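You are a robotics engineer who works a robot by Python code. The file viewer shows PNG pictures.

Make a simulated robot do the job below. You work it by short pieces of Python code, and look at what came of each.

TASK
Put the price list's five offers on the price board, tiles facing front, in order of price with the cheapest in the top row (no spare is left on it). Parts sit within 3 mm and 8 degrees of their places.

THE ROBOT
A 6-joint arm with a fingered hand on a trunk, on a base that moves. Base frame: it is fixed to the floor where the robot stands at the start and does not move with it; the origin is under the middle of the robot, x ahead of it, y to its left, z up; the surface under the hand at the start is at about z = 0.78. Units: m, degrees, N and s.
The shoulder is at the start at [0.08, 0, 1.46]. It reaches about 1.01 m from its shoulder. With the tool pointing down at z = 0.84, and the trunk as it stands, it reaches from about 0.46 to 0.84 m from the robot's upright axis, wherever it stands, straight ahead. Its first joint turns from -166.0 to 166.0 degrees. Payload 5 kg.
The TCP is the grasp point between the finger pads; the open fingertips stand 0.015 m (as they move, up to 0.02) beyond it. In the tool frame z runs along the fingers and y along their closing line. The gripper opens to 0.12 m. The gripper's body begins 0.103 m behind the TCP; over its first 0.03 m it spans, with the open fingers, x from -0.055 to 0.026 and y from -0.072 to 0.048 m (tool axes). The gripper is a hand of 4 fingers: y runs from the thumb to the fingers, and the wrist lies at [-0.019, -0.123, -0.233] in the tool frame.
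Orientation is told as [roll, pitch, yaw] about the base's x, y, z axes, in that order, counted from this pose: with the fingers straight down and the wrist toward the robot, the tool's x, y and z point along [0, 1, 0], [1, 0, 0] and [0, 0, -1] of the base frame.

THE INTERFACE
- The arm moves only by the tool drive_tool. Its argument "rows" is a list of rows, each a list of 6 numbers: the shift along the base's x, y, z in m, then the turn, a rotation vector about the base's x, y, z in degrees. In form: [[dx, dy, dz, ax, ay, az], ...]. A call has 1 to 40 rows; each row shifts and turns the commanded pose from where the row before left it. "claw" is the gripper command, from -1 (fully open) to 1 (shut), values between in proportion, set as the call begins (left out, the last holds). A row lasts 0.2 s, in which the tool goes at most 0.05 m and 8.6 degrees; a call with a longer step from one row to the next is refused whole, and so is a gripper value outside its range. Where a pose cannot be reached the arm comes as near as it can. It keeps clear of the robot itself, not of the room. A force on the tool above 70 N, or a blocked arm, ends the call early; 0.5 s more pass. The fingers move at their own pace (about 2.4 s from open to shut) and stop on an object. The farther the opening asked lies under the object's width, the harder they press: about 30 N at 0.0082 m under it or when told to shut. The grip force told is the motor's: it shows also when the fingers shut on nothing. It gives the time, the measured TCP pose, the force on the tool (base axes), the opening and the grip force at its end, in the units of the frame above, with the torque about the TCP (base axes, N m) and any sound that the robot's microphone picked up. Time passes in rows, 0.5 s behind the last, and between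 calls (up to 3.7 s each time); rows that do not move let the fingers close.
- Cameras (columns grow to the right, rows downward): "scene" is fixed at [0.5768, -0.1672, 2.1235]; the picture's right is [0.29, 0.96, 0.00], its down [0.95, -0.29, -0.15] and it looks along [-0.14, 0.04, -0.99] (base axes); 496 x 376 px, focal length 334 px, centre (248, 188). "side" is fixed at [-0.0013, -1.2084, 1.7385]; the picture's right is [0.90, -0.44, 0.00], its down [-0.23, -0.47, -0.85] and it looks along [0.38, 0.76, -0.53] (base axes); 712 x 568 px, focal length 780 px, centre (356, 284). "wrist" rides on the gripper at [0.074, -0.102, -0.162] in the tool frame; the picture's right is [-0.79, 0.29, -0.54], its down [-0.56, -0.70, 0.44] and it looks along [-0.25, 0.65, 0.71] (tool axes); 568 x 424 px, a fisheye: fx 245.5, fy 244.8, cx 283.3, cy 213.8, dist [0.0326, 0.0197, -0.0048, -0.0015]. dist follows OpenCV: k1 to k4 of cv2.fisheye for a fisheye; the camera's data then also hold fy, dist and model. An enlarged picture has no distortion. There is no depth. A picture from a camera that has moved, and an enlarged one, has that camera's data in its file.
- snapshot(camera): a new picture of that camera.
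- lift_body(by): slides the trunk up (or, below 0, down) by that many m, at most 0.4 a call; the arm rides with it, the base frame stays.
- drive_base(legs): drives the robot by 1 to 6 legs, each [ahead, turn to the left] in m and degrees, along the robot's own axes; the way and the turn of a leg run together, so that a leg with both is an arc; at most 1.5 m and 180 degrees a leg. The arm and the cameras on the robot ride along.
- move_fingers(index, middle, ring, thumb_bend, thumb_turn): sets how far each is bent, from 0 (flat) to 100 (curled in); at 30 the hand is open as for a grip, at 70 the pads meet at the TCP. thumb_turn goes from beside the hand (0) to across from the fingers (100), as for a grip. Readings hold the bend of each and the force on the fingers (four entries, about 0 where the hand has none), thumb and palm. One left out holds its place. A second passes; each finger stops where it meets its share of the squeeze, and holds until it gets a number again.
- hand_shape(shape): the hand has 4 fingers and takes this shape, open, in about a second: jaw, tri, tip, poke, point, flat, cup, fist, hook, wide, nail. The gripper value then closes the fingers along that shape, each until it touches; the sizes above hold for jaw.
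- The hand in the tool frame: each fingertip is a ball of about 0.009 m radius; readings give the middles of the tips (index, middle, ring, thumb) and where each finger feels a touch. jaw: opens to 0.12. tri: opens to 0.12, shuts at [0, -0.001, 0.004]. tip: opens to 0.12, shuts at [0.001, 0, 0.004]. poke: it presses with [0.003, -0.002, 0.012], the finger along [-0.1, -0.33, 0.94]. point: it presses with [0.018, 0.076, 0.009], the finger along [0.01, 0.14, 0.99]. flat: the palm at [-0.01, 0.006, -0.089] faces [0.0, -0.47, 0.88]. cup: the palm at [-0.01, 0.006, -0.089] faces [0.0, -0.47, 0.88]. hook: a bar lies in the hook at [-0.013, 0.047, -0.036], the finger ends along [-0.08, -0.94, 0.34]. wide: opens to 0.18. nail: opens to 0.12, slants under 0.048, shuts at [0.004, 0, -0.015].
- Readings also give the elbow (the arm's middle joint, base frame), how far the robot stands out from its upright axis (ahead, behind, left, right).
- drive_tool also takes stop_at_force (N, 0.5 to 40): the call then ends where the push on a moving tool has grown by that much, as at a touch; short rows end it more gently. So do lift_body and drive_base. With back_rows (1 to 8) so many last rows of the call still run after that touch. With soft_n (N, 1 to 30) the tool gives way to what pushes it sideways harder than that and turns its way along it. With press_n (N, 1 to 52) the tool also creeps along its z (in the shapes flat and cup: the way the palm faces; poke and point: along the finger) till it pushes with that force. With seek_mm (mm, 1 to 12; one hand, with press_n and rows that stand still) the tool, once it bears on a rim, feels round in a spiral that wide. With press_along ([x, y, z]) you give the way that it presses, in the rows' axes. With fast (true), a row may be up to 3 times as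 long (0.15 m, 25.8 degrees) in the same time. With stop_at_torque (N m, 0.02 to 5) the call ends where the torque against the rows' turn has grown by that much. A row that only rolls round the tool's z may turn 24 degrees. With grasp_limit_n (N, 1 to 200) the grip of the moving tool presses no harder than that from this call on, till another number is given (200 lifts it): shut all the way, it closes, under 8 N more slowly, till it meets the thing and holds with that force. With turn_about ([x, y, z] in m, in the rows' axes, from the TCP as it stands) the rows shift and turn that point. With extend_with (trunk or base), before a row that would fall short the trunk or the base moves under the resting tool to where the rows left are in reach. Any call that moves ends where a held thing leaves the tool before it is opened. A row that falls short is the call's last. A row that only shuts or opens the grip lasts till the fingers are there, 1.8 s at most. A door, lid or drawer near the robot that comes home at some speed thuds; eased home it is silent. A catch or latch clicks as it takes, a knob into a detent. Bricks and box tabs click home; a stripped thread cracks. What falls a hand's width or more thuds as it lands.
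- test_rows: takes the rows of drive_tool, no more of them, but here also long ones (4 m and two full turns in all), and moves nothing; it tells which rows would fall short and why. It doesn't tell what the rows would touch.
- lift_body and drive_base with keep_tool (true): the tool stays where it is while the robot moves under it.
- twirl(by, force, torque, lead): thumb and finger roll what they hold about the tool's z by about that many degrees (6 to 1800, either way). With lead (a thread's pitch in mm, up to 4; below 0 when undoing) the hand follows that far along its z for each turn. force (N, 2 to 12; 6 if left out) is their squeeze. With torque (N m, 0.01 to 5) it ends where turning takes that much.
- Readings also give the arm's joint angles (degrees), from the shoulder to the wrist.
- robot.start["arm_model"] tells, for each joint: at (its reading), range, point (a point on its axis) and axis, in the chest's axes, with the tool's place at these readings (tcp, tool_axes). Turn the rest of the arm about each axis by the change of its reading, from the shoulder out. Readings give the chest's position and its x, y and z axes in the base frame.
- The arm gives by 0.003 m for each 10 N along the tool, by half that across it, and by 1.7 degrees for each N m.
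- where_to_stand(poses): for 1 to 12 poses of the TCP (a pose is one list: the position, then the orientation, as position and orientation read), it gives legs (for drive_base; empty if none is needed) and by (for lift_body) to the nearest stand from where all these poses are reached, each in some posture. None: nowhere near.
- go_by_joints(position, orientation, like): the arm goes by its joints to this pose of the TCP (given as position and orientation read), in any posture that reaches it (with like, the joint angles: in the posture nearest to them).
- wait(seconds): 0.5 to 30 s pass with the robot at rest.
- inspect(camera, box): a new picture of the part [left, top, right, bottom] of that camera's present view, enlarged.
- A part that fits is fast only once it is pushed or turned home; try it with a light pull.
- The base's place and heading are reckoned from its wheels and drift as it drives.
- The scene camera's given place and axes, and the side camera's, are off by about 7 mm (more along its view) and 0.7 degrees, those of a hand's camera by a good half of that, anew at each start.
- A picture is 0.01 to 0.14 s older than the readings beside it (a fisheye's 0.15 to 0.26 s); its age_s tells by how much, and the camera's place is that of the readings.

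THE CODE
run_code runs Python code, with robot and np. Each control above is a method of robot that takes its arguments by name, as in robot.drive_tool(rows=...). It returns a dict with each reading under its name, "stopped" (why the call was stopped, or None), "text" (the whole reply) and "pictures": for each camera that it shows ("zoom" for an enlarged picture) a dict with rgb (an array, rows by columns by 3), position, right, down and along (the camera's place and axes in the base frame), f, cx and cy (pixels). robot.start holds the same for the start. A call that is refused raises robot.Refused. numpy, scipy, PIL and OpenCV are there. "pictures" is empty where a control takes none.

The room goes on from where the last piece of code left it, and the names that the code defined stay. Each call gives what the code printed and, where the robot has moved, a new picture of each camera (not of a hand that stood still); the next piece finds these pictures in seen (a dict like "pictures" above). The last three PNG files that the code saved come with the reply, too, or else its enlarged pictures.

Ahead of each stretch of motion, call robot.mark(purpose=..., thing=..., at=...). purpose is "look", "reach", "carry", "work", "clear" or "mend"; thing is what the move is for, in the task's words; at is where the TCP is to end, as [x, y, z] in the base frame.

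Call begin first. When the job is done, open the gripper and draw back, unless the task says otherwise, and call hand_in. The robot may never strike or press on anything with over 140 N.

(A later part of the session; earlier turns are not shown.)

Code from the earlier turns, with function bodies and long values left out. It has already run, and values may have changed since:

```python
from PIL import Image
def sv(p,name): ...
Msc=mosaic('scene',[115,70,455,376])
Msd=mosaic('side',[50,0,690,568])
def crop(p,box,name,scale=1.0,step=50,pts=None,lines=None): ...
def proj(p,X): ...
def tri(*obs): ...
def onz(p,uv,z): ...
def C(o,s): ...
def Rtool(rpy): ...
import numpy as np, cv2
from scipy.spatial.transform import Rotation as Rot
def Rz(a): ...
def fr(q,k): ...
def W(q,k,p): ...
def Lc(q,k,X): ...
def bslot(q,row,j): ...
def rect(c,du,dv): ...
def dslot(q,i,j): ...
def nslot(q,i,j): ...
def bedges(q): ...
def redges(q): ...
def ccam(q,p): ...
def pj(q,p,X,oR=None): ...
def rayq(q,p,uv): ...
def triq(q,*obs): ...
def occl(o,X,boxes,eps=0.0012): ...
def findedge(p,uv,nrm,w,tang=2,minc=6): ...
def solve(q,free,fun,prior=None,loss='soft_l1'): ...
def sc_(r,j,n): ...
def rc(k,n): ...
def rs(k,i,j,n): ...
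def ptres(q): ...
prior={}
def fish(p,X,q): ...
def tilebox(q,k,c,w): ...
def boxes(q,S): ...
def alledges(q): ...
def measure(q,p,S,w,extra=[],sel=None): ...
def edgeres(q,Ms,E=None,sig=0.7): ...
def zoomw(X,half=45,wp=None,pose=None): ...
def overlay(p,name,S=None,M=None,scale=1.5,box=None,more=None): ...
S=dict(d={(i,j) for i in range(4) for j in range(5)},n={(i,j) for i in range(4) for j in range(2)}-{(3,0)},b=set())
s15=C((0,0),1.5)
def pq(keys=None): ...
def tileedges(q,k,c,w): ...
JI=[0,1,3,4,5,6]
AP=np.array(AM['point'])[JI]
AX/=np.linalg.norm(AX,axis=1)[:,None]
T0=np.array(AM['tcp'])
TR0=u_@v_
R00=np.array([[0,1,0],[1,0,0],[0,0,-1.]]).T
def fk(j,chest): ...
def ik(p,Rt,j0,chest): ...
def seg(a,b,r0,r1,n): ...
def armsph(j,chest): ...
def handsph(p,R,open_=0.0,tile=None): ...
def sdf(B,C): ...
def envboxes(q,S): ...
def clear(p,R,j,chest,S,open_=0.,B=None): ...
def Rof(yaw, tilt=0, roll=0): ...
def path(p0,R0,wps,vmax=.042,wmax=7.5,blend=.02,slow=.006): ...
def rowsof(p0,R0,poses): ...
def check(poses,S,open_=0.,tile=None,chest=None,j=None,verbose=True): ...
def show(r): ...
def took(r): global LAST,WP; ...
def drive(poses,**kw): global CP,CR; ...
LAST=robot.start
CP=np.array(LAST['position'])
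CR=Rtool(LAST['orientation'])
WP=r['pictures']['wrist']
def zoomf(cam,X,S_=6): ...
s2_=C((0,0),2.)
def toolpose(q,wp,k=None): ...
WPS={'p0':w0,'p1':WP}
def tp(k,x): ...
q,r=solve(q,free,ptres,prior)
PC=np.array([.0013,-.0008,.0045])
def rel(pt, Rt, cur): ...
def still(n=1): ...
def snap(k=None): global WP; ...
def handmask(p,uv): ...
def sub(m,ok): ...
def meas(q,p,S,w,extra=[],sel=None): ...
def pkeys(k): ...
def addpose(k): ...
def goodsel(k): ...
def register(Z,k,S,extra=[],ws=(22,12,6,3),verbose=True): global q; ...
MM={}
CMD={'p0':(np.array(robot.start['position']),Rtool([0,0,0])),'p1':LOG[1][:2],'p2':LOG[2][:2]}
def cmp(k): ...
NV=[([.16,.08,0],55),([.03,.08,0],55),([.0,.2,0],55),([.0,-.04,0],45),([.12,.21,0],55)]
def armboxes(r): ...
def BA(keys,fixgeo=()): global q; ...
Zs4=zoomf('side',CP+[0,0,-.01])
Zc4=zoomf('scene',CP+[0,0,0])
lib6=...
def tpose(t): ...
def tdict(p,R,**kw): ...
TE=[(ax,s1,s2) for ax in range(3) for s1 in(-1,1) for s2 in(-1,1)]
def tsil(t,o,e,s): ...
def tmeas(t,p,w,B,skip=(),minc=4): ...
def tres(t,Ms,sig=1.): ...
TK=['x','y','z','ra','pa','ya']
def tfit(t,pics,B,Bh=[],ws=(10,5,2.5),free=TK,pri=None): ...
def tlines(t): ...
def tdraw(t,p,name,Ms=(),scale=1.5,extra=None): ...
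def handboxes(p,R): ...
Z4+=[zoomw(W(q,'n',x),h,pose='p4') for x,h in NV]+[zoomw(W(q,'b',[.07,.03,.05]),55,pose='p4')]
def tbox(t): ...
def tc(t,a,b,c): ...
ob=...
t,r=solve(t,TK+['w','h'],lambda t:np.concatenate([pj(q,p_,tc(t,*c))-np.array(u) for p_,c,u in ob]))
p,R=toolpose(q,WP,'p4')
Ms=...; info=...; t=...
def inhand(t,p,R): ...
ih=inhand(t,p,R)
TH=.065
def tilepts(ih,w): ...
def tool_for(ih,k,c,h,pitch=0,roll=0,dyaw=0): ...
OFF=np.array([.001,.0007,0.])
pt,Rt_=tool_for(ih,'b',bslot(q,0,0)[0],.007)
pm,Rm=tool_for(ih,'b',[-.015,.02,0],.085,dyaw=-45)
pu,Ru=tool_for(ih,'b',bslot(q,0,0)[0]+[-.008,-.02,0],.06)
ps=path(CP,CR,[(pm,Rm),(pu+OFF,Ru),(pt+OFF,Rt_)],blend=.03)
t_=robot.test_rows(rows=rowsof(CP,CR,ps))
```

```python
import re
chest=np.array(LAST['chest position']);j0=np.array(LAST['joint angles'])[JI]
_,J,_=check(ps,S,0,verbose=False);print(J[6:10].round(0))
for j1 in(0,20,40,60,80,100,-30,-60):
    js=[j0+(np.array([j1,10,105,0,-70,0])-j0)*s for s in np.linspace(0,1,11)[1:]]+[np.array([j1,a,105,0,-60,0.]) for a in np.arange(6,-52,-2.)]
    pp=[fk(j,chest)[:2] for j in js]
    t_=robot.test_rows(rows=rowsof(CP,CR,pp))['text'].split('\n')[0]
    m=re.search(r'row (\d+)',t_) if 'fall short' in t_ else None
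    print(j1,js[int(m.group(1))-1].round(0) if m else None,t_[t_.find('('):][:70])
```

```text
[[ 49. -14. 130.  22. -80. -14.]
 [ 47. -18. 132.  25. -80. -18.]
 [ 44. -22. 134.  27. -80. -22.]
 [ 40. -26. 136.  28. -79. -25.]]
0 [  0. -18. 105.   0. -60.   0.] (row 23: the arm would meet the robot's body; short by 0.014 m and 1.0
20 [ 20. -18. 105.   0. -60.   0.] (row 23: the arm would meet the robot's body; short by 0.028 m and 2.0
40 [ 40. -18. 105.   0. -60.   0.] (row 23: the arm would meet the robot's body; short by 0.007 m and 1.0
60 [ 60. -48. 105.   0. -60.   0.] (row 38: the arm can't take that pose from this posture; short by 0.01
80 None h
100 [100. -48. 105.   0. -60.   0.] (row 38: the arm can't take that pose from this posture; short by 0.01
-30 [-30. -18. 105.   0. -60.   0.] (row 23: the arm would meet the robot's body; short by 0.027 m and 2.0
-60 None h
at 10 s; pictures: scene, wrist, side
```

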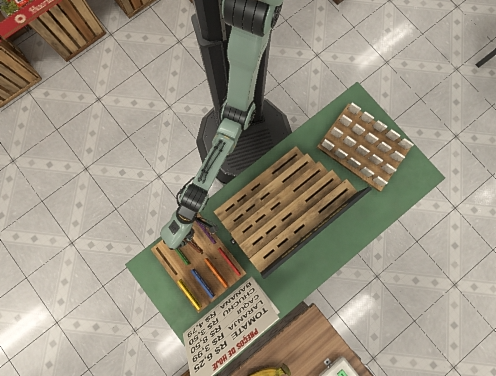

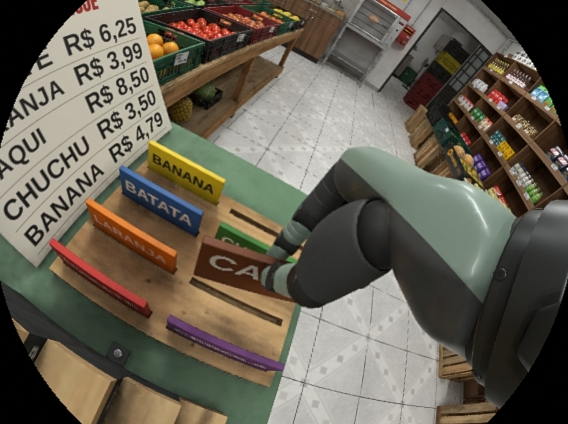

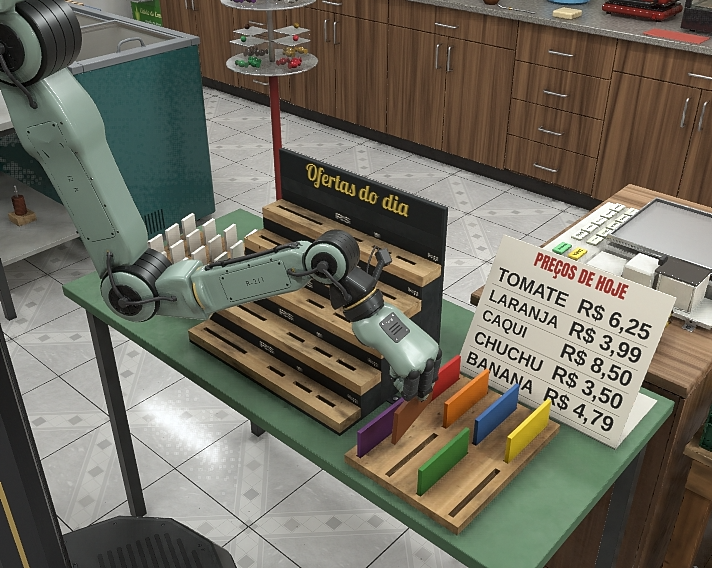

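```python
WCT=(np.array([.5901,.0287,.0268])-T0)@TR0; print(WCT)
def posej(p,R,sh,j=None):
    # arm solution for a shoulder at sh, with the arm's plane toward the wrist
    ch=np.array([sh[0]-.0798,sh[1],sh[2]]);wc=p+R@WCT
    az=np.degrees(np.arctan2(wc[1]-sh[1],wc[0]-sh[0]))
    return ik(p,R,[-az,10,95,0,-70,0] if j is None else j,ch)
L1=np.linalg.norm(AP[2]-AP[1]);L2=np.linalg.norm(np.array([.5901,.0287,.0268])-AP[2]);print(L1,L2)
def margins(p,R,SH):
    wc=p+R@WCT;d=wc-SH;r=np.hypot(d[:,0],d[:,1]);D=np.linalg.norm(d,axis=1)
    ca=np.clip((L1**2+D**2-L2**2)/(2*L1*D),-1,1);el=np.arctan2(d[:,2],r)-np.arccos(ca)
    j2=np.degrees(el)+38.8+45.78;h=np.stack([d[:,0]/r,d[:,1]/r,0*r],1)
    E=SH+L1*(h*np.cos(el)[:,None]+np.array([0,0,1])*np.sin(el)[:,None]);f=wc-E;fe=np.arctan2(f[:,2],(f*h).sum(1))+np.radians(62.3-55.8)
    fa=h*np.cos(fe)[:,None]+np.array([0,0,1])*np.sin(fe)[:,None]
    j6=np.degrees(np.arccos(np.clip(fa@(R@TR0.T@AX[5]),-1,1)))
    j4=106.5+(np.degrees(np.arccos(np.clip((D**2-L1**2-L2**2)/(2*L1*L2),-1,1)))-(38.8+55.8))
    return np.min([j2+16,115-j6,147-j4,(L1+L2-D)*500],0),E
xs=np.arange(-.25,.2,.01);ys=np.arange(-.3,.3,.01);zs=np.arange(1.26,1.565,.02)
G=np.array(np.meshgrid(xs,ys,zs,indexing='ij')).reshape(3,-1).T
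def mset(l):
    m=np.full(len(G),99.)
    for k,c,roll,tilt in l:
        for dz in(0,.075):
            p=W(q,k,np.array(c)+[0,0,q['th']-.006+dz]);R=Rof(q[k+'a']-(10.7 if k=='b' else 0),tilt,roll)
            m=np.minimum(m,margins(p,R,G)[0])
    return m
NP=[('n',nslot(q,0,1),20,0),('n',nslot(q,1,1),10,0),('n',nslot(q,3,1),10,0),('n',nslot(q,2,0),0,0),('b',bslot(q,0,0)[0],10,3),('b',bslot(q,1,0)[0],20,3),('b',bslot(q,2,0)[0],10,3),('b',bslot(q,3,0)[0],10,3),('b',bslot(q,4,0)[0],0,12)]
mN=mset(NP);i=np.argmax(mN);print('names',G[i],mN[i])
for roll in(-10,0,10,20):
    DP=[('d',dslot(q,i,j),roll,0) for i in(0,3) for j in(0,4)]+[('b',bslot(q,r,j)[0],roll,3 if r<4 else 12) for r in(0,4) for j in(1,3)]
    mD=mset(DP);i=np.argmax(mD);print('digits',roll,G[i],mD[i].round(1),end=' ');m=np.minimum(mD,mN);i=np.argmax(m);print('both',G[i],m[i].round(1))
print(margins(CP,CR,np.array([[.08,0,1.4606]])))
for z in(1.36,1.40,1.46,1.52):
    k=np.abs(G[:,2]-z)<.005
    for nm,m in(('N',mN),):
        i=np.argmax(np.where(k,m,-99));i2=np.argmax(np.where(k&(np.abs(G[:,1])<.005),m,-99));print(nm,z,G[i],m[i].round(1),G[i2],m[i2].round(1))
```

```text
[-0.0194 -0.123  -0.2329]
0.4089911245980773 0.3420717030097637
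names [-0.03 -0.3   1.4 ] 16.499634265151315
digits -10 [-0.05  0.26  1.56] 0.7 both [0.12 0.09 1.52] -19.7
digits 0 [-0.04  0.21  1.56] 3.5 both [0.06 0.03 1.48] -16.0
digits 10 [-0.1   0.16  1.5 ] 5.3 both [0.02 0.   1.44] -12.4
digits 20 [-0.11  0.11  1.46] 6.7 both [-0.01 -0.03  1.4 ] -8.2
(array([26.1415]), array([[ 0.1645, -0.0699,  1.0666]]))
N 1.36 [-0.05 -0.28  1.36] 14.9 [0.   0.   1.36] -5.4
N 1.4 [-0.03 -0.3   1.4 ] 16.5 [0.01 0.   1.4 ] -8.7
N 1.46 [ 0.   -0.3   1.46] 12.6 [0.03 0.   1.46] -12.6
N 1.52 [ 0.04 -0.3   1.52] 9.6 [0.06 0.   1.52] -17.3
at 10 s; pictures: none, as the robot has not moved
```

```python
def firstfail(js):
    pp=[fk(j,chest)[:2] for j in js]
    t_=robot.test_rows(rows=rowsof(CP,CR,pp))['text'].split('\n')[0]
    m=re.search(r'row (\d+)',t_) if 'fall short' in t_ else None
    return (js[int(m.group(1))-1].round(0)[:3] if m else None,t_[t_.find('('):][:50])
for j1 in(-45,-50,-55,-70,-90,-105,50,55):
    js=[j0+(np.array([j1,10,115,0,-70,0])-j0)*s for s in np.linspace(0,1,15)[1:]]+[np.array([j1,a,115,0,-60,0.]) for a in np.arange(0,-44,-2.)]
    print(j1,firstfail(js))
for j2 in(-25,-10,5,20):
    js=[j0+(np.array([-80,10,100,0,-70,0])-j0)*s for s in np.linspace(0,1,13)[1:]]+[np.array([-80,10+(j2-10)*s,100,0,-70,0.]) for s in(.25,.5,.75,1)]+[np.array([a,j2,100,0,-70,0.]) for a in np.arange(-84,-164,-4.)]
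    print('j2',j2,firstfail(js))
for nm,uv in(('legFL',(185/.35,700+835/.35)),('legBL',(437/.35,700+668/.35))):
    o,d=rayq(q,Msd,uv);print(nm,o-d*o[2]/d[2])
for uv in([(1455,68),(1982,648),(60,1168)]):
    o,d=rayq(q,Msc,uv);X=o+d*(.78-o[2])/d[2];print(X,Lc(q,'b',X))
for uv in([(293/.6,260/.6),(312/.6,335/.6),(372/.6,400/.6),(318/.6,175/.6)]):
    o,d=rayq(q,Msc,uv);print('base',o+d*(.12-o[2])/d[2])
```

```text
-45 (array([-45., -20., 115.]), "(row 25: the arm would meet the robot's body; shor")
-50 (array([-50., -20., 115.]), "(row 25: the arm would meet the robot's body; shor")
-55 (array([-55., -24., 115.]), "(row 27: the arm would meet the robot's body; shor")
-70 (None, 'h')
-90 (None, 'h')
-105 (array([-105.,  -30.,  115.]), "(row 30: the arm would meet the robot's body; shor")
50 (array([ 50., -22., 115.]), "(row 26: the arm would meet the robot's body; shor")
55 (array([ 55., -24., 115.]), "(row 27: the arm would meet the robot's body; shor")
j2 -25 (array([-104.,  -25.,  100.]), "(row 22: the arm would meet the robot's body; shor")
j2 -10 (array([-128.,  -10.,  100.]), "(row 28: the arm would meet the robot's body; shor")
j2 5 (array([-124.,    5.,  100.]), "(row 27: the arm would meet the robot's body; shor")
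j2 20 (array([-124.,   20.,  100.]), "(row 27: the arm would meet the robot's body; shor")
legFL [0.1269 0.4748 0.    ]
legBL [0.5511 0.6349 0.    ]
[0.0689 0.4922 0.78  ] [-0.0593  0.8341 -0.0298]
[0.5774 0.694  0.78  ] [ 0.4877  0.833  -0.0298]
[ 0.5289 -0.6569  0.78  ] [-0.0582 -0.4037 -0.0298]
base [-0.0937 -0.2905  0.12  ]
base [ 0.0444 -0.2954  0.12  ]
base [ 0.1836 -0.2287  0.12  ]
base [-0.2296 -0.2067  0.12  ]
at 10 s; pictures: scene, wrist, side
```

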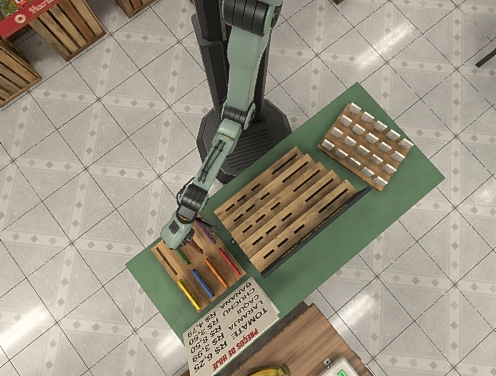

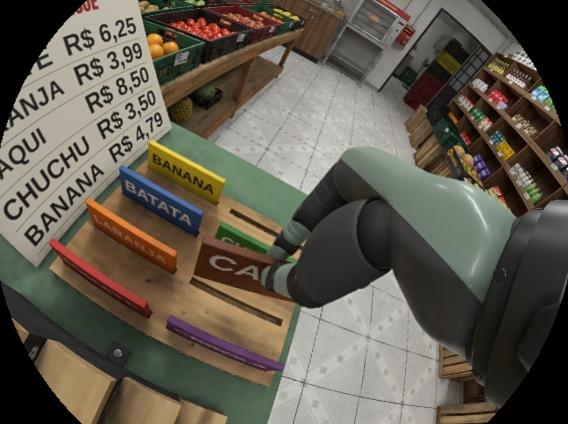

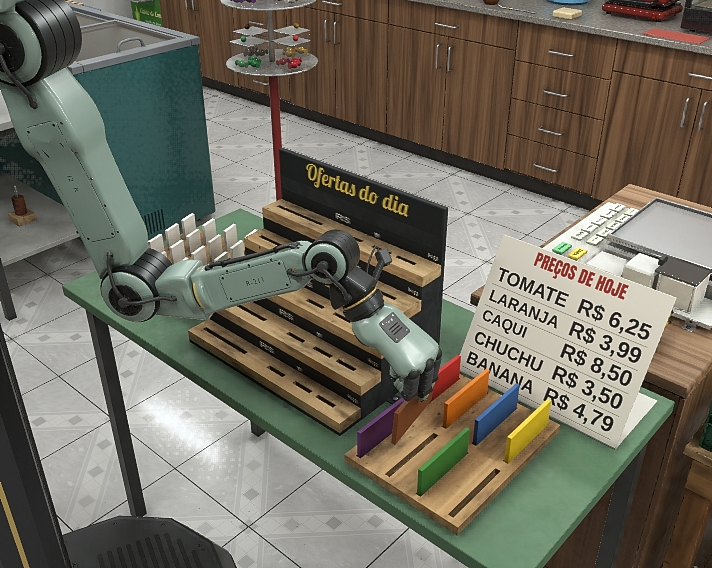

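```python
def margins2(p,R,Bs):
    hd=np.radians(Bs[:,3]);SH=np.stack([Bs[:,0]+.08*np.cos(hd),Bs[:,1]+.08*np.sin(hd),Bs[:,2]],1)
    wc=p+R@WCT;d=wc-SH;r=np.hypot(d[:,0],d[:,1]);D=np.linalg.norm(d,axis=1)
    ca=np.clip((L1**2+D**2-L2**2)/(2*L1*D),-1,1);el=np.arctan2(d[:,2],r)-np.arccos(ca)
    j2=np.degrees(el)+38.8+45.78;h=np.stack([d[:,0]/r,d[:,1]/r,0*r],1)
    j1=np.abs((np.degrees(np.arctan2(d[:,1],d[:,0]))-Bs[:,3]+180)%360-180)
    E=SH+L1*(h*np.cos(el)[:,None]+np.array([0,0,1])*np.sin(el)[:,None]);f=wc-E;fe=np.arctan2(f[:,2],(f*h).sum(1))+np.radians(62.3-55.8)
    fa=h*np.cos(fe)[:,None]+np.array([0,0,1])*np.sin(fe)[:,None]
    j6=np.degrees(np.arccos(np.clip(fa@(R@TR0.T@AX[5]),-1,1)))
    j4=106.5+(np.degrees(np.arccos(np.clip((D**2-L1**2-L2**2)/(2*L1*L2),-1,1)))-(38.8+55.8))
    lim=np.interp(j1,[0,50,56,64,92,102,112],[-17,-18,-22,-36,-36,-24,-10])
    return np.min([j2-lim,115-j6,147-j4,(L1+L2-D)*500,120-j1],0)
def mone(G,k,c,roll,tilt,dzs=(0,.04),dy=0):
    m=np.full(len(G),99.)
    for dz in dzs:
        p=W(q,k,np.array(c)+[0,0,q['th']-.006+dz]);R=Rof(q[k+'a']+dy-(10.7 if k=='b' else 0),tilt,roll)
        m=np.minimum(m,margins2(p,R,G))
    return m
G=np.array(np.meshgrid(np.arange(-.24,.06,.02),np.arange(-.3,.22,.02),np.arange(1.32,1.565,.02),np.arange(-90,91,10.),indexing='ij')).reshape(4,-1).T
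G=G[(np.hypot(G[:,0]-.127,G[:,1]-.475)>.42)&(G[:,0]*.929+G[:,1]*.371<.03)]
NP2=NP+[('b',[0,.15,.03],10,3),('b',[0,.25,.03],10,3)]
mN=np.min([mone(G,*x) for x in NP2],0)
md={}
for i in(0,3):
    for j in(0,4):
        md[i,j]=np.max([np.minimum(mone(G,'d',dslot(q,i,j),ro,0),np.min([mone(G,'b',bslot(q,r,jj)[0],ro,3 if r<4 else 12) for r in(0,4) for jj in(1,3)]+[mone(G,'b',[.07,.4,.13],ro,3,dy=-20)],0)) for ro in(0,10,20)],0)
mD=np.min(list(md.values()),0)
def top(m,k,n=3):
    for i in np.argsort(-np.where(k,m,-99))[:n]: print('   ',G[i].round(2),m[i].round(1),'N',mN[i].round(1),'D',{a:round(float(b[i]),1) for a,b in md.items()})
al=np.ones(len(G),bool)
print('names in place');top(mN,np.hypot(G[:,0],G[:,1])<.011)
print('names in place, same height');top(mN,(np.hypot(G[:,0],G[:,1])<.011)&(abs(G[:,2]-1.46)<.001))
print('names near, same height');top(mN,(np.hypot(G[:,0],G[:,1])<.2)&(abs(G[:,2]-1.46)<.001),5)
print('digits');top(mD,al,5)
print('digits same height');top(mD,abs(G[:,2]-1.46)<.001,5)
print('both');top(np.minimum(mD,mN),al,5)
```

```text
names in place
    [ -0.    0.    1.4 -80. ] 4.7 N 4.7 D {(0, 0): -40.9, (0, 4): -31.1, (3, 0): -24.1, (3, 4): -14.5}
    [ -0.     0.     1.42 -80.  ] 4.2 N 4.2 D {(0, 0): -40.9, (0, 4): -31.1, (3, 0): -24.1, (3, 4): -15.6}
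    [ -0.     0.     1.38 -80.  ] 3.3 N 3.3 D {(0, 0): -40.9, (0, 4): -31.1, (3, 0): -24.1, (3, 4): -14.5}
names in place, same height
    [ -0.     0.     1.46 -70.  ] 1.1 N 1.1 D {(0, 0): -32.1, (0, 4): -35.0, (3, 0): -15.4, (3, 4): -7.1}
    [ -0.     0.     1.46 -80.  ] -2.6 N -2.6 D {(0, 0): -40.9, (0, 4): -38.4, (3, 0): -24.1, (3, 4): -15.6}
    [ -0.     0.     1.46 -90.  ] -7.9 N -7.9 D {(0, 0): -49.6, (0, 4): -40.9, (3, 0): -32.7, (3, 4): -24.7}
names near, same height
    [ -0.04  -0.14   1.46 -60.  ] 9.1 N 9.1 D {(0, 0): -23.8, (0, 4): -95.6, (3, 0): -8.3, (3, 4): -51.3}
    [ -0.06  -0.18   1.46 -50.  ] 8.1 N 8.1 D {(0, 0): -27.9, (0, 4): -110.6, (3, 0): 1.3, (3, 4): -65.6}
    [ -0.04  -0.16   1.46 -60.  ] 7.8 N 7.8 D {(0, 0): -26.3, (0, 4): -104.2, (3, 0): -9.0, (3, 4): -59.1}
    [ -0.04  -0.18   1.46 -50.  ] 7.8 N 7.8 D {(0, 0): -27.4, (0, 4): -108.1, (3, 0): -0.4, (3, 4): -61.5}
    [ -0.04  -0.18   1.46 -60.  ] 6.3 N 6.3 D {(0, 0): -31.1, (0, 4): -113.0, (3, 0): -9.7, (3, 4): -67.0}
digits
    [-0.12  0.04  1.48 60.  ] 10.6 N -83.4 D {(0, 0): 10.6, (0, 4): 10.8, (3, 0): 12.6, (3, 4): 13.6}
    [ -0.18   0.12   1.46 -10.  ] 10.1 N -86.3 D {(0, 0): 10.1, (0, 4): 10.4, (3, 0): 12.4, (3, 4): 11.6}
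    [-0.14  0.04  1.46 60.  ] 10.1 N -86.6 D {(0, 0): 10.1, (0, 4): 11.0, (3, 0): 14.1, (3, 4): 12.8}
    [-0.12  0.06  1.48 60.  ] 10.0 N -88.4 D {(0, 0): 10.0, (0, 4): 10.0, (3, 0): 13.4, (3, 4): 13.6}
    [-0.16  0.06  1.46 40.  ] 10.0 N -86.7 D {(0, 0): 10.0, (0, 4): 11.0, (3, 0): 12.8, (3, 4): 12.8}
digits same height
    [ -0.18   0.12   1.46 -10.  ] 10.1 N -86.3 D {(0, 0): 10.1, (0, 4): 10.4, (3, 0): 12.4, (3, 4): 11.6}
    [-0.14  0.04  1.46 60.  ] 10.1 N -86.6 D {(0, 0): 10.1, (0, 4): 11.0, (3, 0): 14.1, (3, 4): 12.8}
    [-0.16  0.06  1.46 40.  ] 10.0 N -86.7 D {(0, 0): 10.0, (0, 4): 11.0, (3, 0): 12.8, (3, 4): 12.8}
    [ -0.16   0.16   1.46 -40.  ] 9.9 N -86.0 D {(0, 0): 9.9, (0, 4): 11.3, (3, 0): 12.7, (3, 4): 12.7}
    [-0.16  0.08  1.46 30.  ] 9.5 N -85.7 D {(0, 0): 9.5, (0, 4): 10.7, (3, 0): 11.5, (3, 4): 11.5}
both
    [-0.   -0.1   1.42 80.  ] -5.0 N -4.0 D {(0, 0): -4.4, (0, 4): -5.0, (3, 0): -1.2, (3, 4): 2.0}
    [-0.02 -0.08  1.42 60.  ] -5.3 N -3.8 D {(0, 0): -5.3, (0, 4): -3.8, (3, 0): -2.6, (3, 4): 0.4}
    [-0.   -0.1   1.42 70.  ] -5.4 N 2.1 D {(0, 0): -5.4, (0, 4): -4.5, (3, 0): -2.5, (3, 4): 0.8}
    [-0.06 -0.08  1.4  40.  ] -5.6 N -5.6 D {(0, 0): -5.4, (0, 4): -5.4, (3, 0): -2.7, (3, 4): 1.5}
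    [-0.08 -0.04  1.4  10.  ] -5.8 N -5.8 D {(0, 0): -5.3, (0, 4): -4.8, (3, 0): -2.5, (3, 4): 1.6}
at 10 s; pictures: none, as the robot has not moved
```

```python
def leg(b,d,th):
    t=np.radians(th);c=d*np.sinc(t/2/np.pi);h=np.radians(b[...,2])+t/2
    return np.stack([b[...,0]+c*np.cos(h),b[...,1]+c*np.sin(h),b[...,2]+th],-1)
LG=np.array(np.meshgrid(np.arange(-.24,.01,.02),np.arange(-130,-30,5.),np.arange(0,.36,.02),np.arange(-30,71,10.),indexing='ij')).reshape(4,-1).T
B2=leg(leg(np.zeros((len(LG),3)),LG[:,0],LG[:,1]),LG[:,2],LG[:,3]);Gs=np.c_[B2[:,:2],np.full(len(B2),1.4606),B2[:,2]]
NP3=NP+[('b',[.06,v,.12],10,3) for v in(.0,.1,.2,.3)]
allm=np.array([mone(Gs,*x,dzs=(0,.05)) for x in NP3]);m=allm.min(0)
cost=(np.abs(LG[:,0])+np.abs(LG[:,2]))*10+(np.abs(LG[:,1])+np.abs(LG[:,3]))/40
for i in np.argsort(-(np.minimum(m,10)-cost))[:8]: print(LG[i].round(2),Gs[i].round(3),m[i].round(1),allm[:,i].round(0))
```

```text
[ -0.16 -50.     0.2  -10.  ] [ -0.026  -0.098   1.461 -60.   ] 9.1 [42. 39. 10. 34. 10. 22. 24. 23. 23. 18. 14. 10.  9.]
[ -0.16 -70.     0.22  10.  ] [ -0.03   -0.113   1.461 -60.   ] 9.7 [44. 38. 10. 34. 10. 23. 25. 24. 22. 19. 16. 11. 11.]
[ -0.2  -55.     0.24   0.  ] [ -0.033  -0.108   1.461 -55.   ] 9.6 [36. 39. 11. 33. 16. 22. 25. 23. 26. 18. 14. 11. 10.]
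[ -0.14 -60.     0.18   0.  ] [ -0.026  -0.089   1.461 -60.   ] 8.6 [40. 39.  9. 34. 11. 21. 23. 23. 24. 17. 15. 10.  9.]
[ -0.22 -45.     0.26 -10.  ] [ -0.031  -0.117   1.461 -55.   ] 10.0 [37. 40. 12. 33. 14. 23. 25. 23. 26. 18. 14. 11. 10.]
[ -0.2  -40.     0.24 -20.  ] [ -0.031  -0.116   1.461 -60.   ] 9.6 [43. 38. 10. 33. 10. 23. 25. 24. 22. 19. 16. 11. 11.]
[ -0.22 -55.     0.28   0.  ] [ -0.027  -0.132   1.461 -55.   ] 10.4 [39. 39. 16. 32. 12. 23. 26. 24. 25. 19. 13. 10. 11.]
[ -0.2  -65.     0.26  10.  ] [ -0.03   -0.123   1.461 -55.   ] 10.3 [38. 40. 14. 32. 13. 23. 26. 23. 26. 19. 14. 11. 10.]
at 10 s; pictures: none, as the robot has not moved
```

```python
lib7=r'''
def fixpic(p):
    p=dict(p);p['raw']=p.get('raw') or {k:np.array(p[k],float) for k in('position','right','down','along')}
    p['position']=ODO[0]@p['raw']['position']+ODO[1]
    for k in('right','down','along'): p[k]=ODO[0]@p['raw'][k]
    return p
def readpose(r): return ODO[0]@np.array(r['position'])+ODO[1],ODO[0]@Rtool(r['orientation'])
def setodo(Rn,tn):
    global ODO,CP,CR
    CP=Rn@(ODO[0].T@(CP-ODO[1]))+tn;CR=Rn@ODO[0].T@CR;ODO=(Rn,np.array(tn,float))
def rowsof(p0,R0,poses):
    out=[]
    for p,R in poses:
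        out.append([float(x) for x in np.r_[ODO[0].T@(p-p0),ODO[0].T@np.degrees(Rot.from_matrix(R@R0.T).as_rotvec())]]);p0,R0=p,R
    return out
def chestpose():
    A=np.array(LAST['chest axes']).T;u,_,v=np.linalg.svd(A);return ODO[0]@np.array(LAST['chest position'])+ODO[1],ODO[0]@u@v
def check(poses,S,open_=0.,tile=None,j=None,verbose=True,dz=0):
    c0,Rc=chestpose();c0=c0+[0,0,dz];z=np.zeros(3)
    j=np.array(LAST['joint angles'])[JI] if j is None else j; B=[((c-c0)@Rc,Rc.T@R,h) for c,R,h in envboxes(q,S)]; out={};J=[];em=0
    for n,(p,R) in enumerate(poses):
        p=(p-c0)@Rc;R=Rc.T@R
        j,e=ik(p,R,j,z);J.append(j);em=max(em,e);c=clear(p,R,j,z,S,open_,B)
        if tile is not None: c['tile']=round(float(sdf(B,p+tile@R.T).min()),3)
        for k,v in c.items():
            if v<out.get(k,(9,))[0]: out[k]=(v,n)
    J=np.array(J)
    if verbose: print(len(poses),'rows; clear',out,'\n jmin',J.min(0).round(0),'jmax',J.max(0).round(0),'ikerr',round(em,4))
    return out,J,em
def drive(poses,**kw):
    global CP,CR
    rows=rowsof(CP,CR,poses); r=robot.drive_tool(rows=rows,**kw)
    if r['stopped']: CP,CR=readpose(r);print('STOPPED',r['stopped'])
    else: CP,CR=poses[-1][0].copy(),poses[-1][1].copy()
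    return took(r)
def snap(k=None):
    global WP
    WP=fixpic(robot.snapshot(camera='wrist')['pictures']['wrist'])
    if k: WPS[k]=WP;CMD[k]=(CP.copy(),CR.copy());addpose(k)
    return toolpose(q,WP)
def zoomw(X,half=45,wp=None,pose=None):
    wp=wp or WP
    uv=fish(wp,X,q);uv=np.clip(uv,[half*.5,half*.5],[568-half*.5,424-half*.5]); box=[max(0,uv[0]-half),max(0,uv[1]-half),min(568,uv[0]+half),min(424,uv[1]+half)]
    z=fixpic(robot.inspect(camera='wrist',box=[float(x) for x in box])['pictures']['zoom']); z['cam']='wrist'; z['pose']=pose; return z
def inreach(ps):
    t=robot.test_rows(rows=rowsof(CP,CR,ps))['text'].split('\n')[0]
    if not t.startswith('every row'): print(t)
    return t.startswith('every row')
def show(r):
    print({k:r.get(k) for k in('clock','stopped','position','orientation','force','finger forces')},'tips',r['fingertips'][0],r['fingertips'][3],'touch',r.get('touch'),'j',r['joint angles'],'chest',r['chest position'][2])
'''
open('lib7.py','w').write(lib7); exec(lib7)
ODO=(np.eye(3),np.zeros(3))
robot.mark(purpose='carry',thing='CAQUI tile',at=[float(x) for x in pt])
r=robot.drive_base(legs=[[-0.14,-60],[0.19,0]],keep_tool=True);print(r['text']);CP,CR=readpose(r);took(r)
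```

```text
clock: 23.1
position: [0.5147, -0.3779, 0.9345]
orientation: [9.7, -0.4, -68.9]
force: [0.0, 0.3, -0.7]
moment: [-0.01, -0.02, 0.0]
grip_width: 0.0005
finger_force: 14.3
shape: tip
bend: [68.0, 100.0, 100.0, 69.0, 100.0]
finger forces: [14.4, 0.0, 0.0, 0.0, 14.4, 0.0]
fingertips: [[0.0065, 0.0086, 0.0069], [-0.011, -0.0027, -0.0687], [-0.0339, -0.0043, -0.0782], [0.0041, -0.0114, 0.0045]]
touch: [[0.0061, 0.0029, 0.0055], -, -, [0.0041, -0.0047, 0.0043]]
joint angles: [-43.3, 6.7, 0.0, 106.6, -23.7, -82.6, 52.2]
elbow: [0.1016, -0.1907, 1.0609]
trunk travel left (down, up): [-0.739, 0.101]
robot x, y, heading: [-0.0215, -0.0945, -59.7]
stands out: [0.561, 0.296, 0.401, 0.338]
chest position: [-0.022, -0.0967, 1.4592]
chest axes: [[0.5045, -0.8634, 0.0002], [0.8634, 0.5045, -0.0002], [0.0001, 0.0002, 1.0]]
at 23 s; pictures: scene, wrist, side
```

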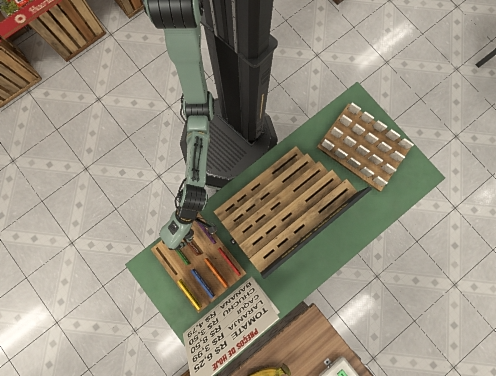

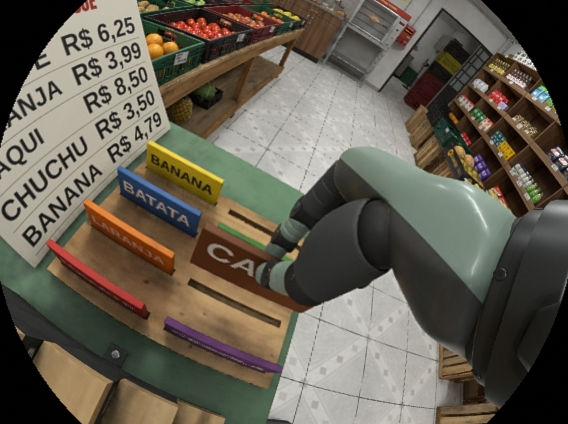

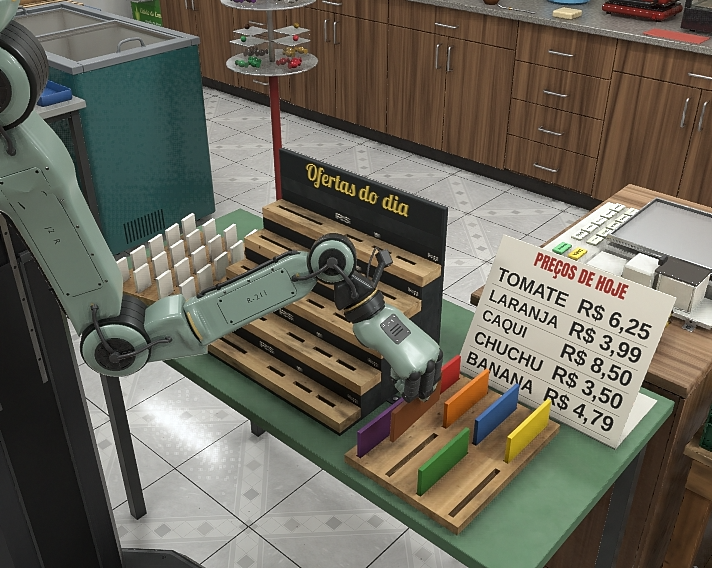

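```python
def newtile(ih,p,R,w): return tdict(p+R@ih[0],R@ih[1],tt=.008,w=w,h=TH,rb=.0009)
snap('p5');p,R=toolpose(q,WP)
for n in pkeys('p5'): prior[n]=(0,.005 if '_t' in n else .7)
Z5=[zoomw(p+R@np.array([.03,0,.04]),70,pose='p5')]+[zoomw(W(q,'n',x),h,pose='p5') for x,h in NV]+[zoomw(W(q,'b',[.07,.03,.05]),55,pose='p5')]
t=tdict(p+R@PC+[0,0,.008],Rz(q['na']),tt=.008,w=.13,h=TH,rb=.0009)
MM['p5']=register(Z5,'p5',S,extra=[tbox(t)],ws=(30,20,12,6,3));cmp('p5')
Zs5=zoomf('side',CP+[0,0,-.02]);Zc5=zoomf('scene',CP)
p,R=toolpose(q,WP,'p5');t=tdict(p+R@np.array([.0053,-.001,.005])+[0,0,.008],Rz(q['na']),tt=.008,w=.13,h=TH,rb=.0009)
t,Ms,info=tfit(t,[Z5[0],Zs5,Zc5],boxes(q,S),handboxes(p,R),ws=(24,16,10,5,2.5));print({k:round(float(v),4) for k,v in t.items()},info)
tdraw(t,Z5[0],'a.png',Ms,extra=alledges(q)[0][-36:]);tdraw(t,Zs5,'b.png',Ms);tdraw(t,Zc5,'c.png',Ms,2)
ih=inhand(t,p,R);print(ih[0],Rot.from_matrix(R00@ih[1]).as_euler('xyz',degrees=True))
```

```text
p5 n 121 inl 0.98 med 0.13 corr [ 0.71  0.66  0.41 -0.05  0.08  0.15]
p5 true [ 0.5167 -0.3777  0.9334] true-cmd [ 2.   0.2 -1.1] [ 0.09 -0.07  0.36]
{'x': 0.52, 'y': -0.3754, 'z': 0.937, 'ra': 2.5964, 'pa': 4.0659, 'ya': -65.8245, 'tt': 0.008, 'w': 0.13, 'h': 0.065, 'rb': 0.0009} {'n': 201, 'inl': 1.0, 'med': 0.14, 'sd': array([0.04, 0.05, 0.05, 0.05, 0.06, 0.03])}
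[ 0.0044 -0.0009 -0.0029] [-7.2095  4.8049  1.9314]
at 23 s; pictures: a.png, b.png, c.png
```

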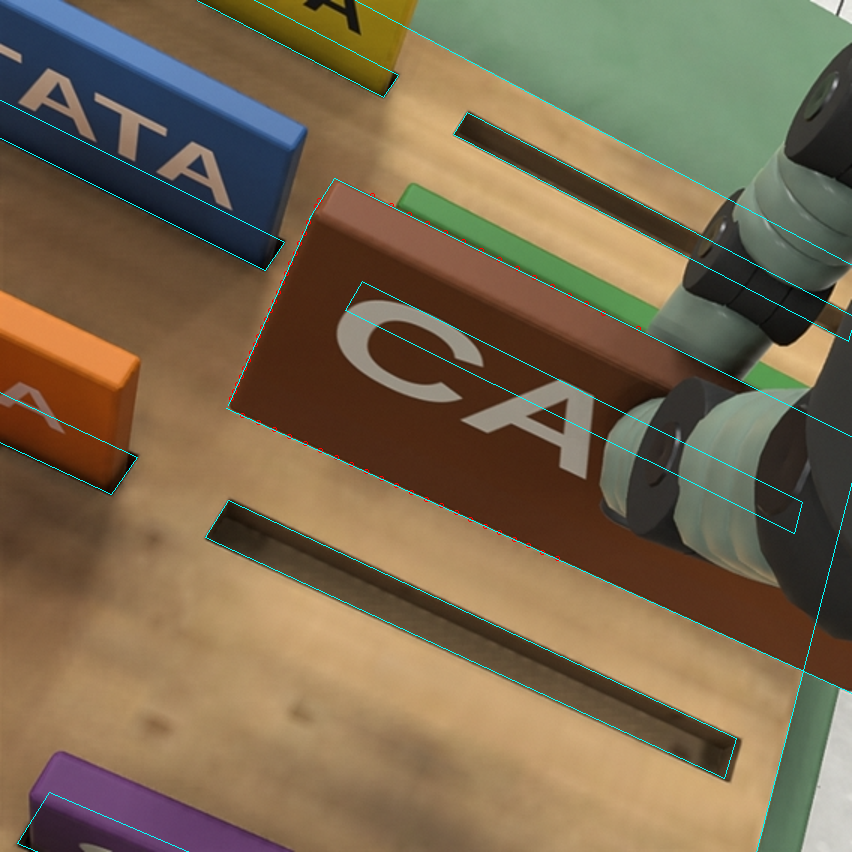

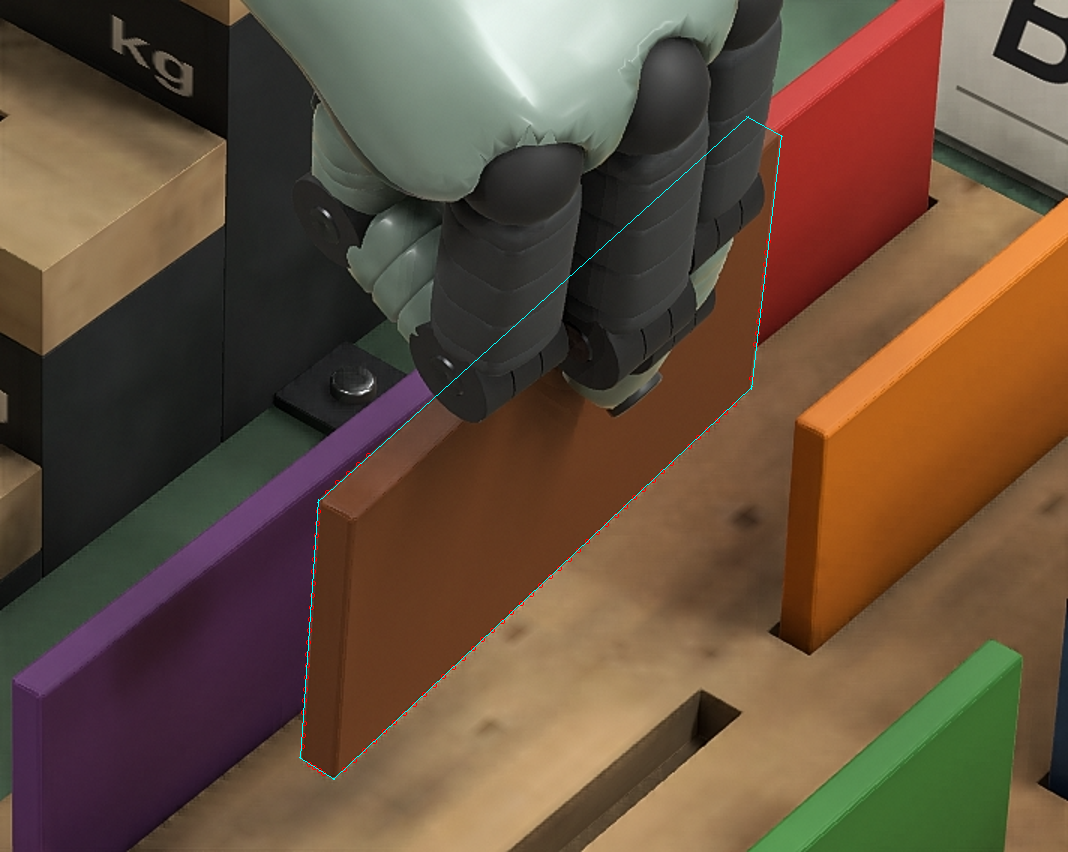

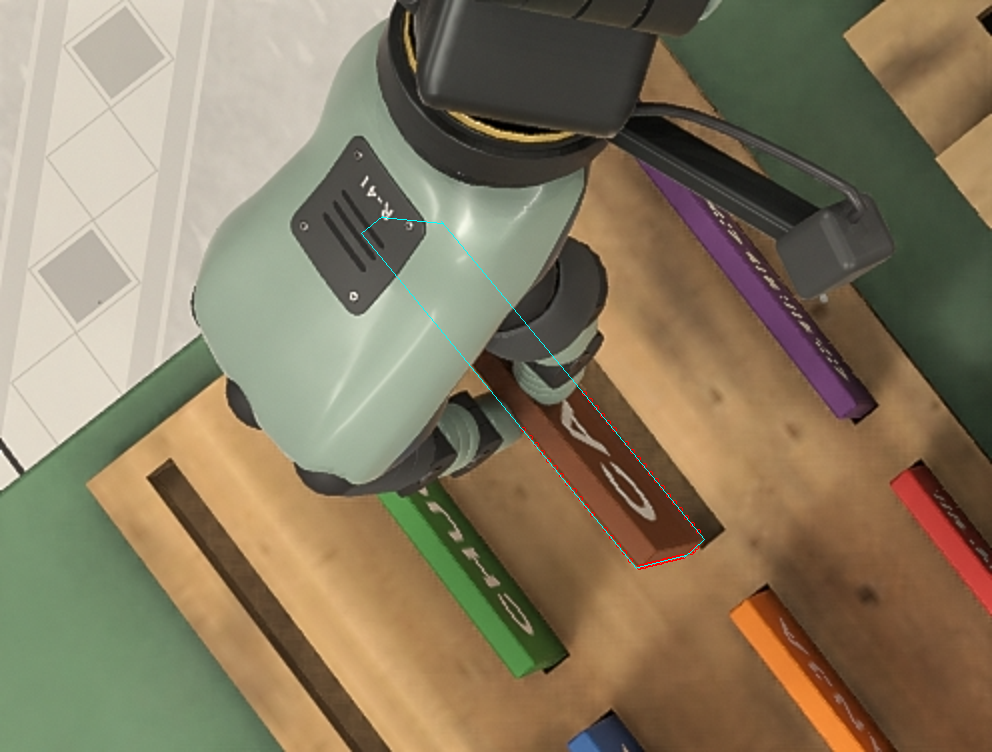

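```python
lib8=r'''
NK=[5]
def armbx():
    c0,Rc=chestpose();return [(c0+Rc@c,np.eye(3),np.ones(3)*(rr+.003)) for c,rr,_ in armsph(np.array(LAST['joint angles'])[JI],np.zeros(3))]
def look(row,j,ih,ws=(16,10,5,2.5),save=True,cams=('side','scene'),free=TK):
    """register the hand on the board, fit the held tile; gives true tool pose, tile, in-hand pose"""
    global LK
    NK[0]+=1;k='p%d'%NK[0];p,R=snap(k);w=q['nw'] if j==0 else q['dw'];t=newtile(ih,p,R,w)
    c=bslot(q,row,j)[0];tb=tbox(t);tb=(tb[0],tb[1],tb[2]+.006)
    Z=[zoomw(p+R@ih[0]+R@ih[1]@np.array([0,.025 if j==0 else 0,-.04]),65 if j==0 else 48,pose=k)]
    pts=[c+[0,.09,0],c+[0,-.12,0],c+[q['D'],.06,q['H']],c+[-q['D'],.05,-q['H']],c+[-q['D'],-.1,-q['H']],c+[2*q['D'],.08,2*q['H']],c+[-2*q['D'],0,-2*q['H']]]
    Z+=[zoomw(W(q,'b',x),55,pose=k) for x in pts if -.01<x[2]<.21]
    if j==0: Z+=[zoomw(W(q,'d',[.2,.1,0]),55,pose=k)]
    MM[k]=register(Z,k,S,extra=[tb],ws=(20,10,5,2.5));p,R=toolpose(q,WP,k);t=newtile(ih,p,R,w)
    F=[zoomf(cn,tbox(t)[0]) for cn in cams]
    t,Ms,info=tfit(t,[Z[0]]+F,boxes(q,S),handboxes(p,R)+armbx(),ws=ws,free=free)
    LK=dict(k=k,Z=Z,F=F,t=t,Ms=Ms,p=p,R=R,row=row,j=j)
    return report(info,save)
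def report(info,save=True):
    t,p,R,Z,F,Ms,row,j=[LK[x] for x in('t','p','R','Z','F','Ms','row','j')];c,l=bslot(q,row,j)
    ih=inhand(t,p,R);a,B=tpose(t);bot=Lc(q,'b',a-B[:,2]*TH)-c
    print(' fit',info,'per cam',[sum(len(m['s']) for m in Ms if m['p'] is x) for x in [Z[0]]+F])
    print(' bottom-slot mm',(bot*1000).round(1),'rpy',Rot.from_matrix(Rz(-q['ba'])@B).as_euler('xyz',degrees=True).round(2),'| in hand',(ih[0]*1000).round(1),Rot.from_matrix(R00@ih[1]).as_euler('xyz',degrees=True).round(1),'| true-cmd',((p-CP)*1000).round(1))
    if save:
        sl=W(q,'b',np.array(rect(c,q['sw'],l)))
        ims=[]
        for x in [Z[0]]+F[:1]:
            tdraw(t,x,'/tmp/_t.jpg',(),1.2,sl);ims.append(Image.open('/tmp/_t.jpg').copy())
        o=Image.new('RGB',(sum(i.width for i in ims),max(i.height for i in ims)));x0=0
        for i in ims: o.paste(i,(x0,0));x0+=i.width
        o.save('look.png')
    return (p,R),ih
'''
open('lib8.py','w').write(lib8); exec(lib8)
setodo(Rz(.2),np.array([.0005,-.0012,0]))
print(CP,toolpose(q,WPS['p5'],'p5')[0])
pt,Rt_=tool_for(ih,'b',bslot(q,0,0)[0],.008)
pm,Rm=tool_for(ih,'b',[.0,.04,0],.105,dyaw=-45)
pu,Ru=tool_for(ih,'b',bslot(q,0,0)[0]+[-.004,-.02,0],.062)
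ps=path(CP,CR,[(pm,Rm),(pu,Ru),(pt,Rt_)],blend=.03)
check(ps,S,0,tilepts(ih,.13))
if inreach(ps):
    r=drive(ps+[ps[-1]]);show(r)
    cur,ih=look(0,0,ih)
```

```text
[ 0.5165 -0.3773  0.9345] [ 0.5167 -0.3777  0.9334]
17 rows; clear {'upper': (0.29, 0), 'elbow': (0.274, 0), 'fore': (0.232, 0), 'wrist': (0.205, 0), 'palm': (0.076, 16), 'cam': (0.161, 0), 'index': (0.013, 16), 'thumb': (0.033, 16), 'curl': (0.047, 16), 'tile': (0.008, 16)} 
 jmin [-95. -21. 108. -23. -83.  14.] jmax [-44.   6. 136.  -2. -61.  50.] ikerr 0.0
{'clock': 27.1, 'stopped': None, 'position': [0.3345, 0.0667, 0.8779], 'orientation': [7.4, -4.5, 18.9], 'force': [-0.4, 0.7, -0.9], 'finger forces': [14.6, 0.0, 0.0, 0.0, 14.7, 0.1]} tips [0.0027, 0.0076, 0.005] [0.003, -0.0139, 0.0046] touch [[0.0028, 0.0022, 0.0046], None, None, [0.0022, -0.0062, 0.004]] j [-95.0, -19.2, 0.0, 121.2, -5.7, -60.3, 19.6] chest 1.4592
p6 n 124 inl 0.98 med 0.18 corr [ 0.42  1.69 -0.65 -0.23 -0.07 -0.09]
 fit {'n': 82, 'inl': 0.77, 'med': 0.59, 'sd': array([0.12, 0.13, 0.23, 0.22, 0.12, 0.11])} per cam [30, 24, 28]
 bottom-slot mm [ 4.3 -4.9  3.1] rpy [-1.65 -3.45 -2.84] | in hand [ 1.5 -1.9 -0.1] [-9.2  0.9 -0.4] | true-cmd [ 1.4  0.2 -1.8]
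at 27 s; pictures: scene, wrist, side, look.png
```

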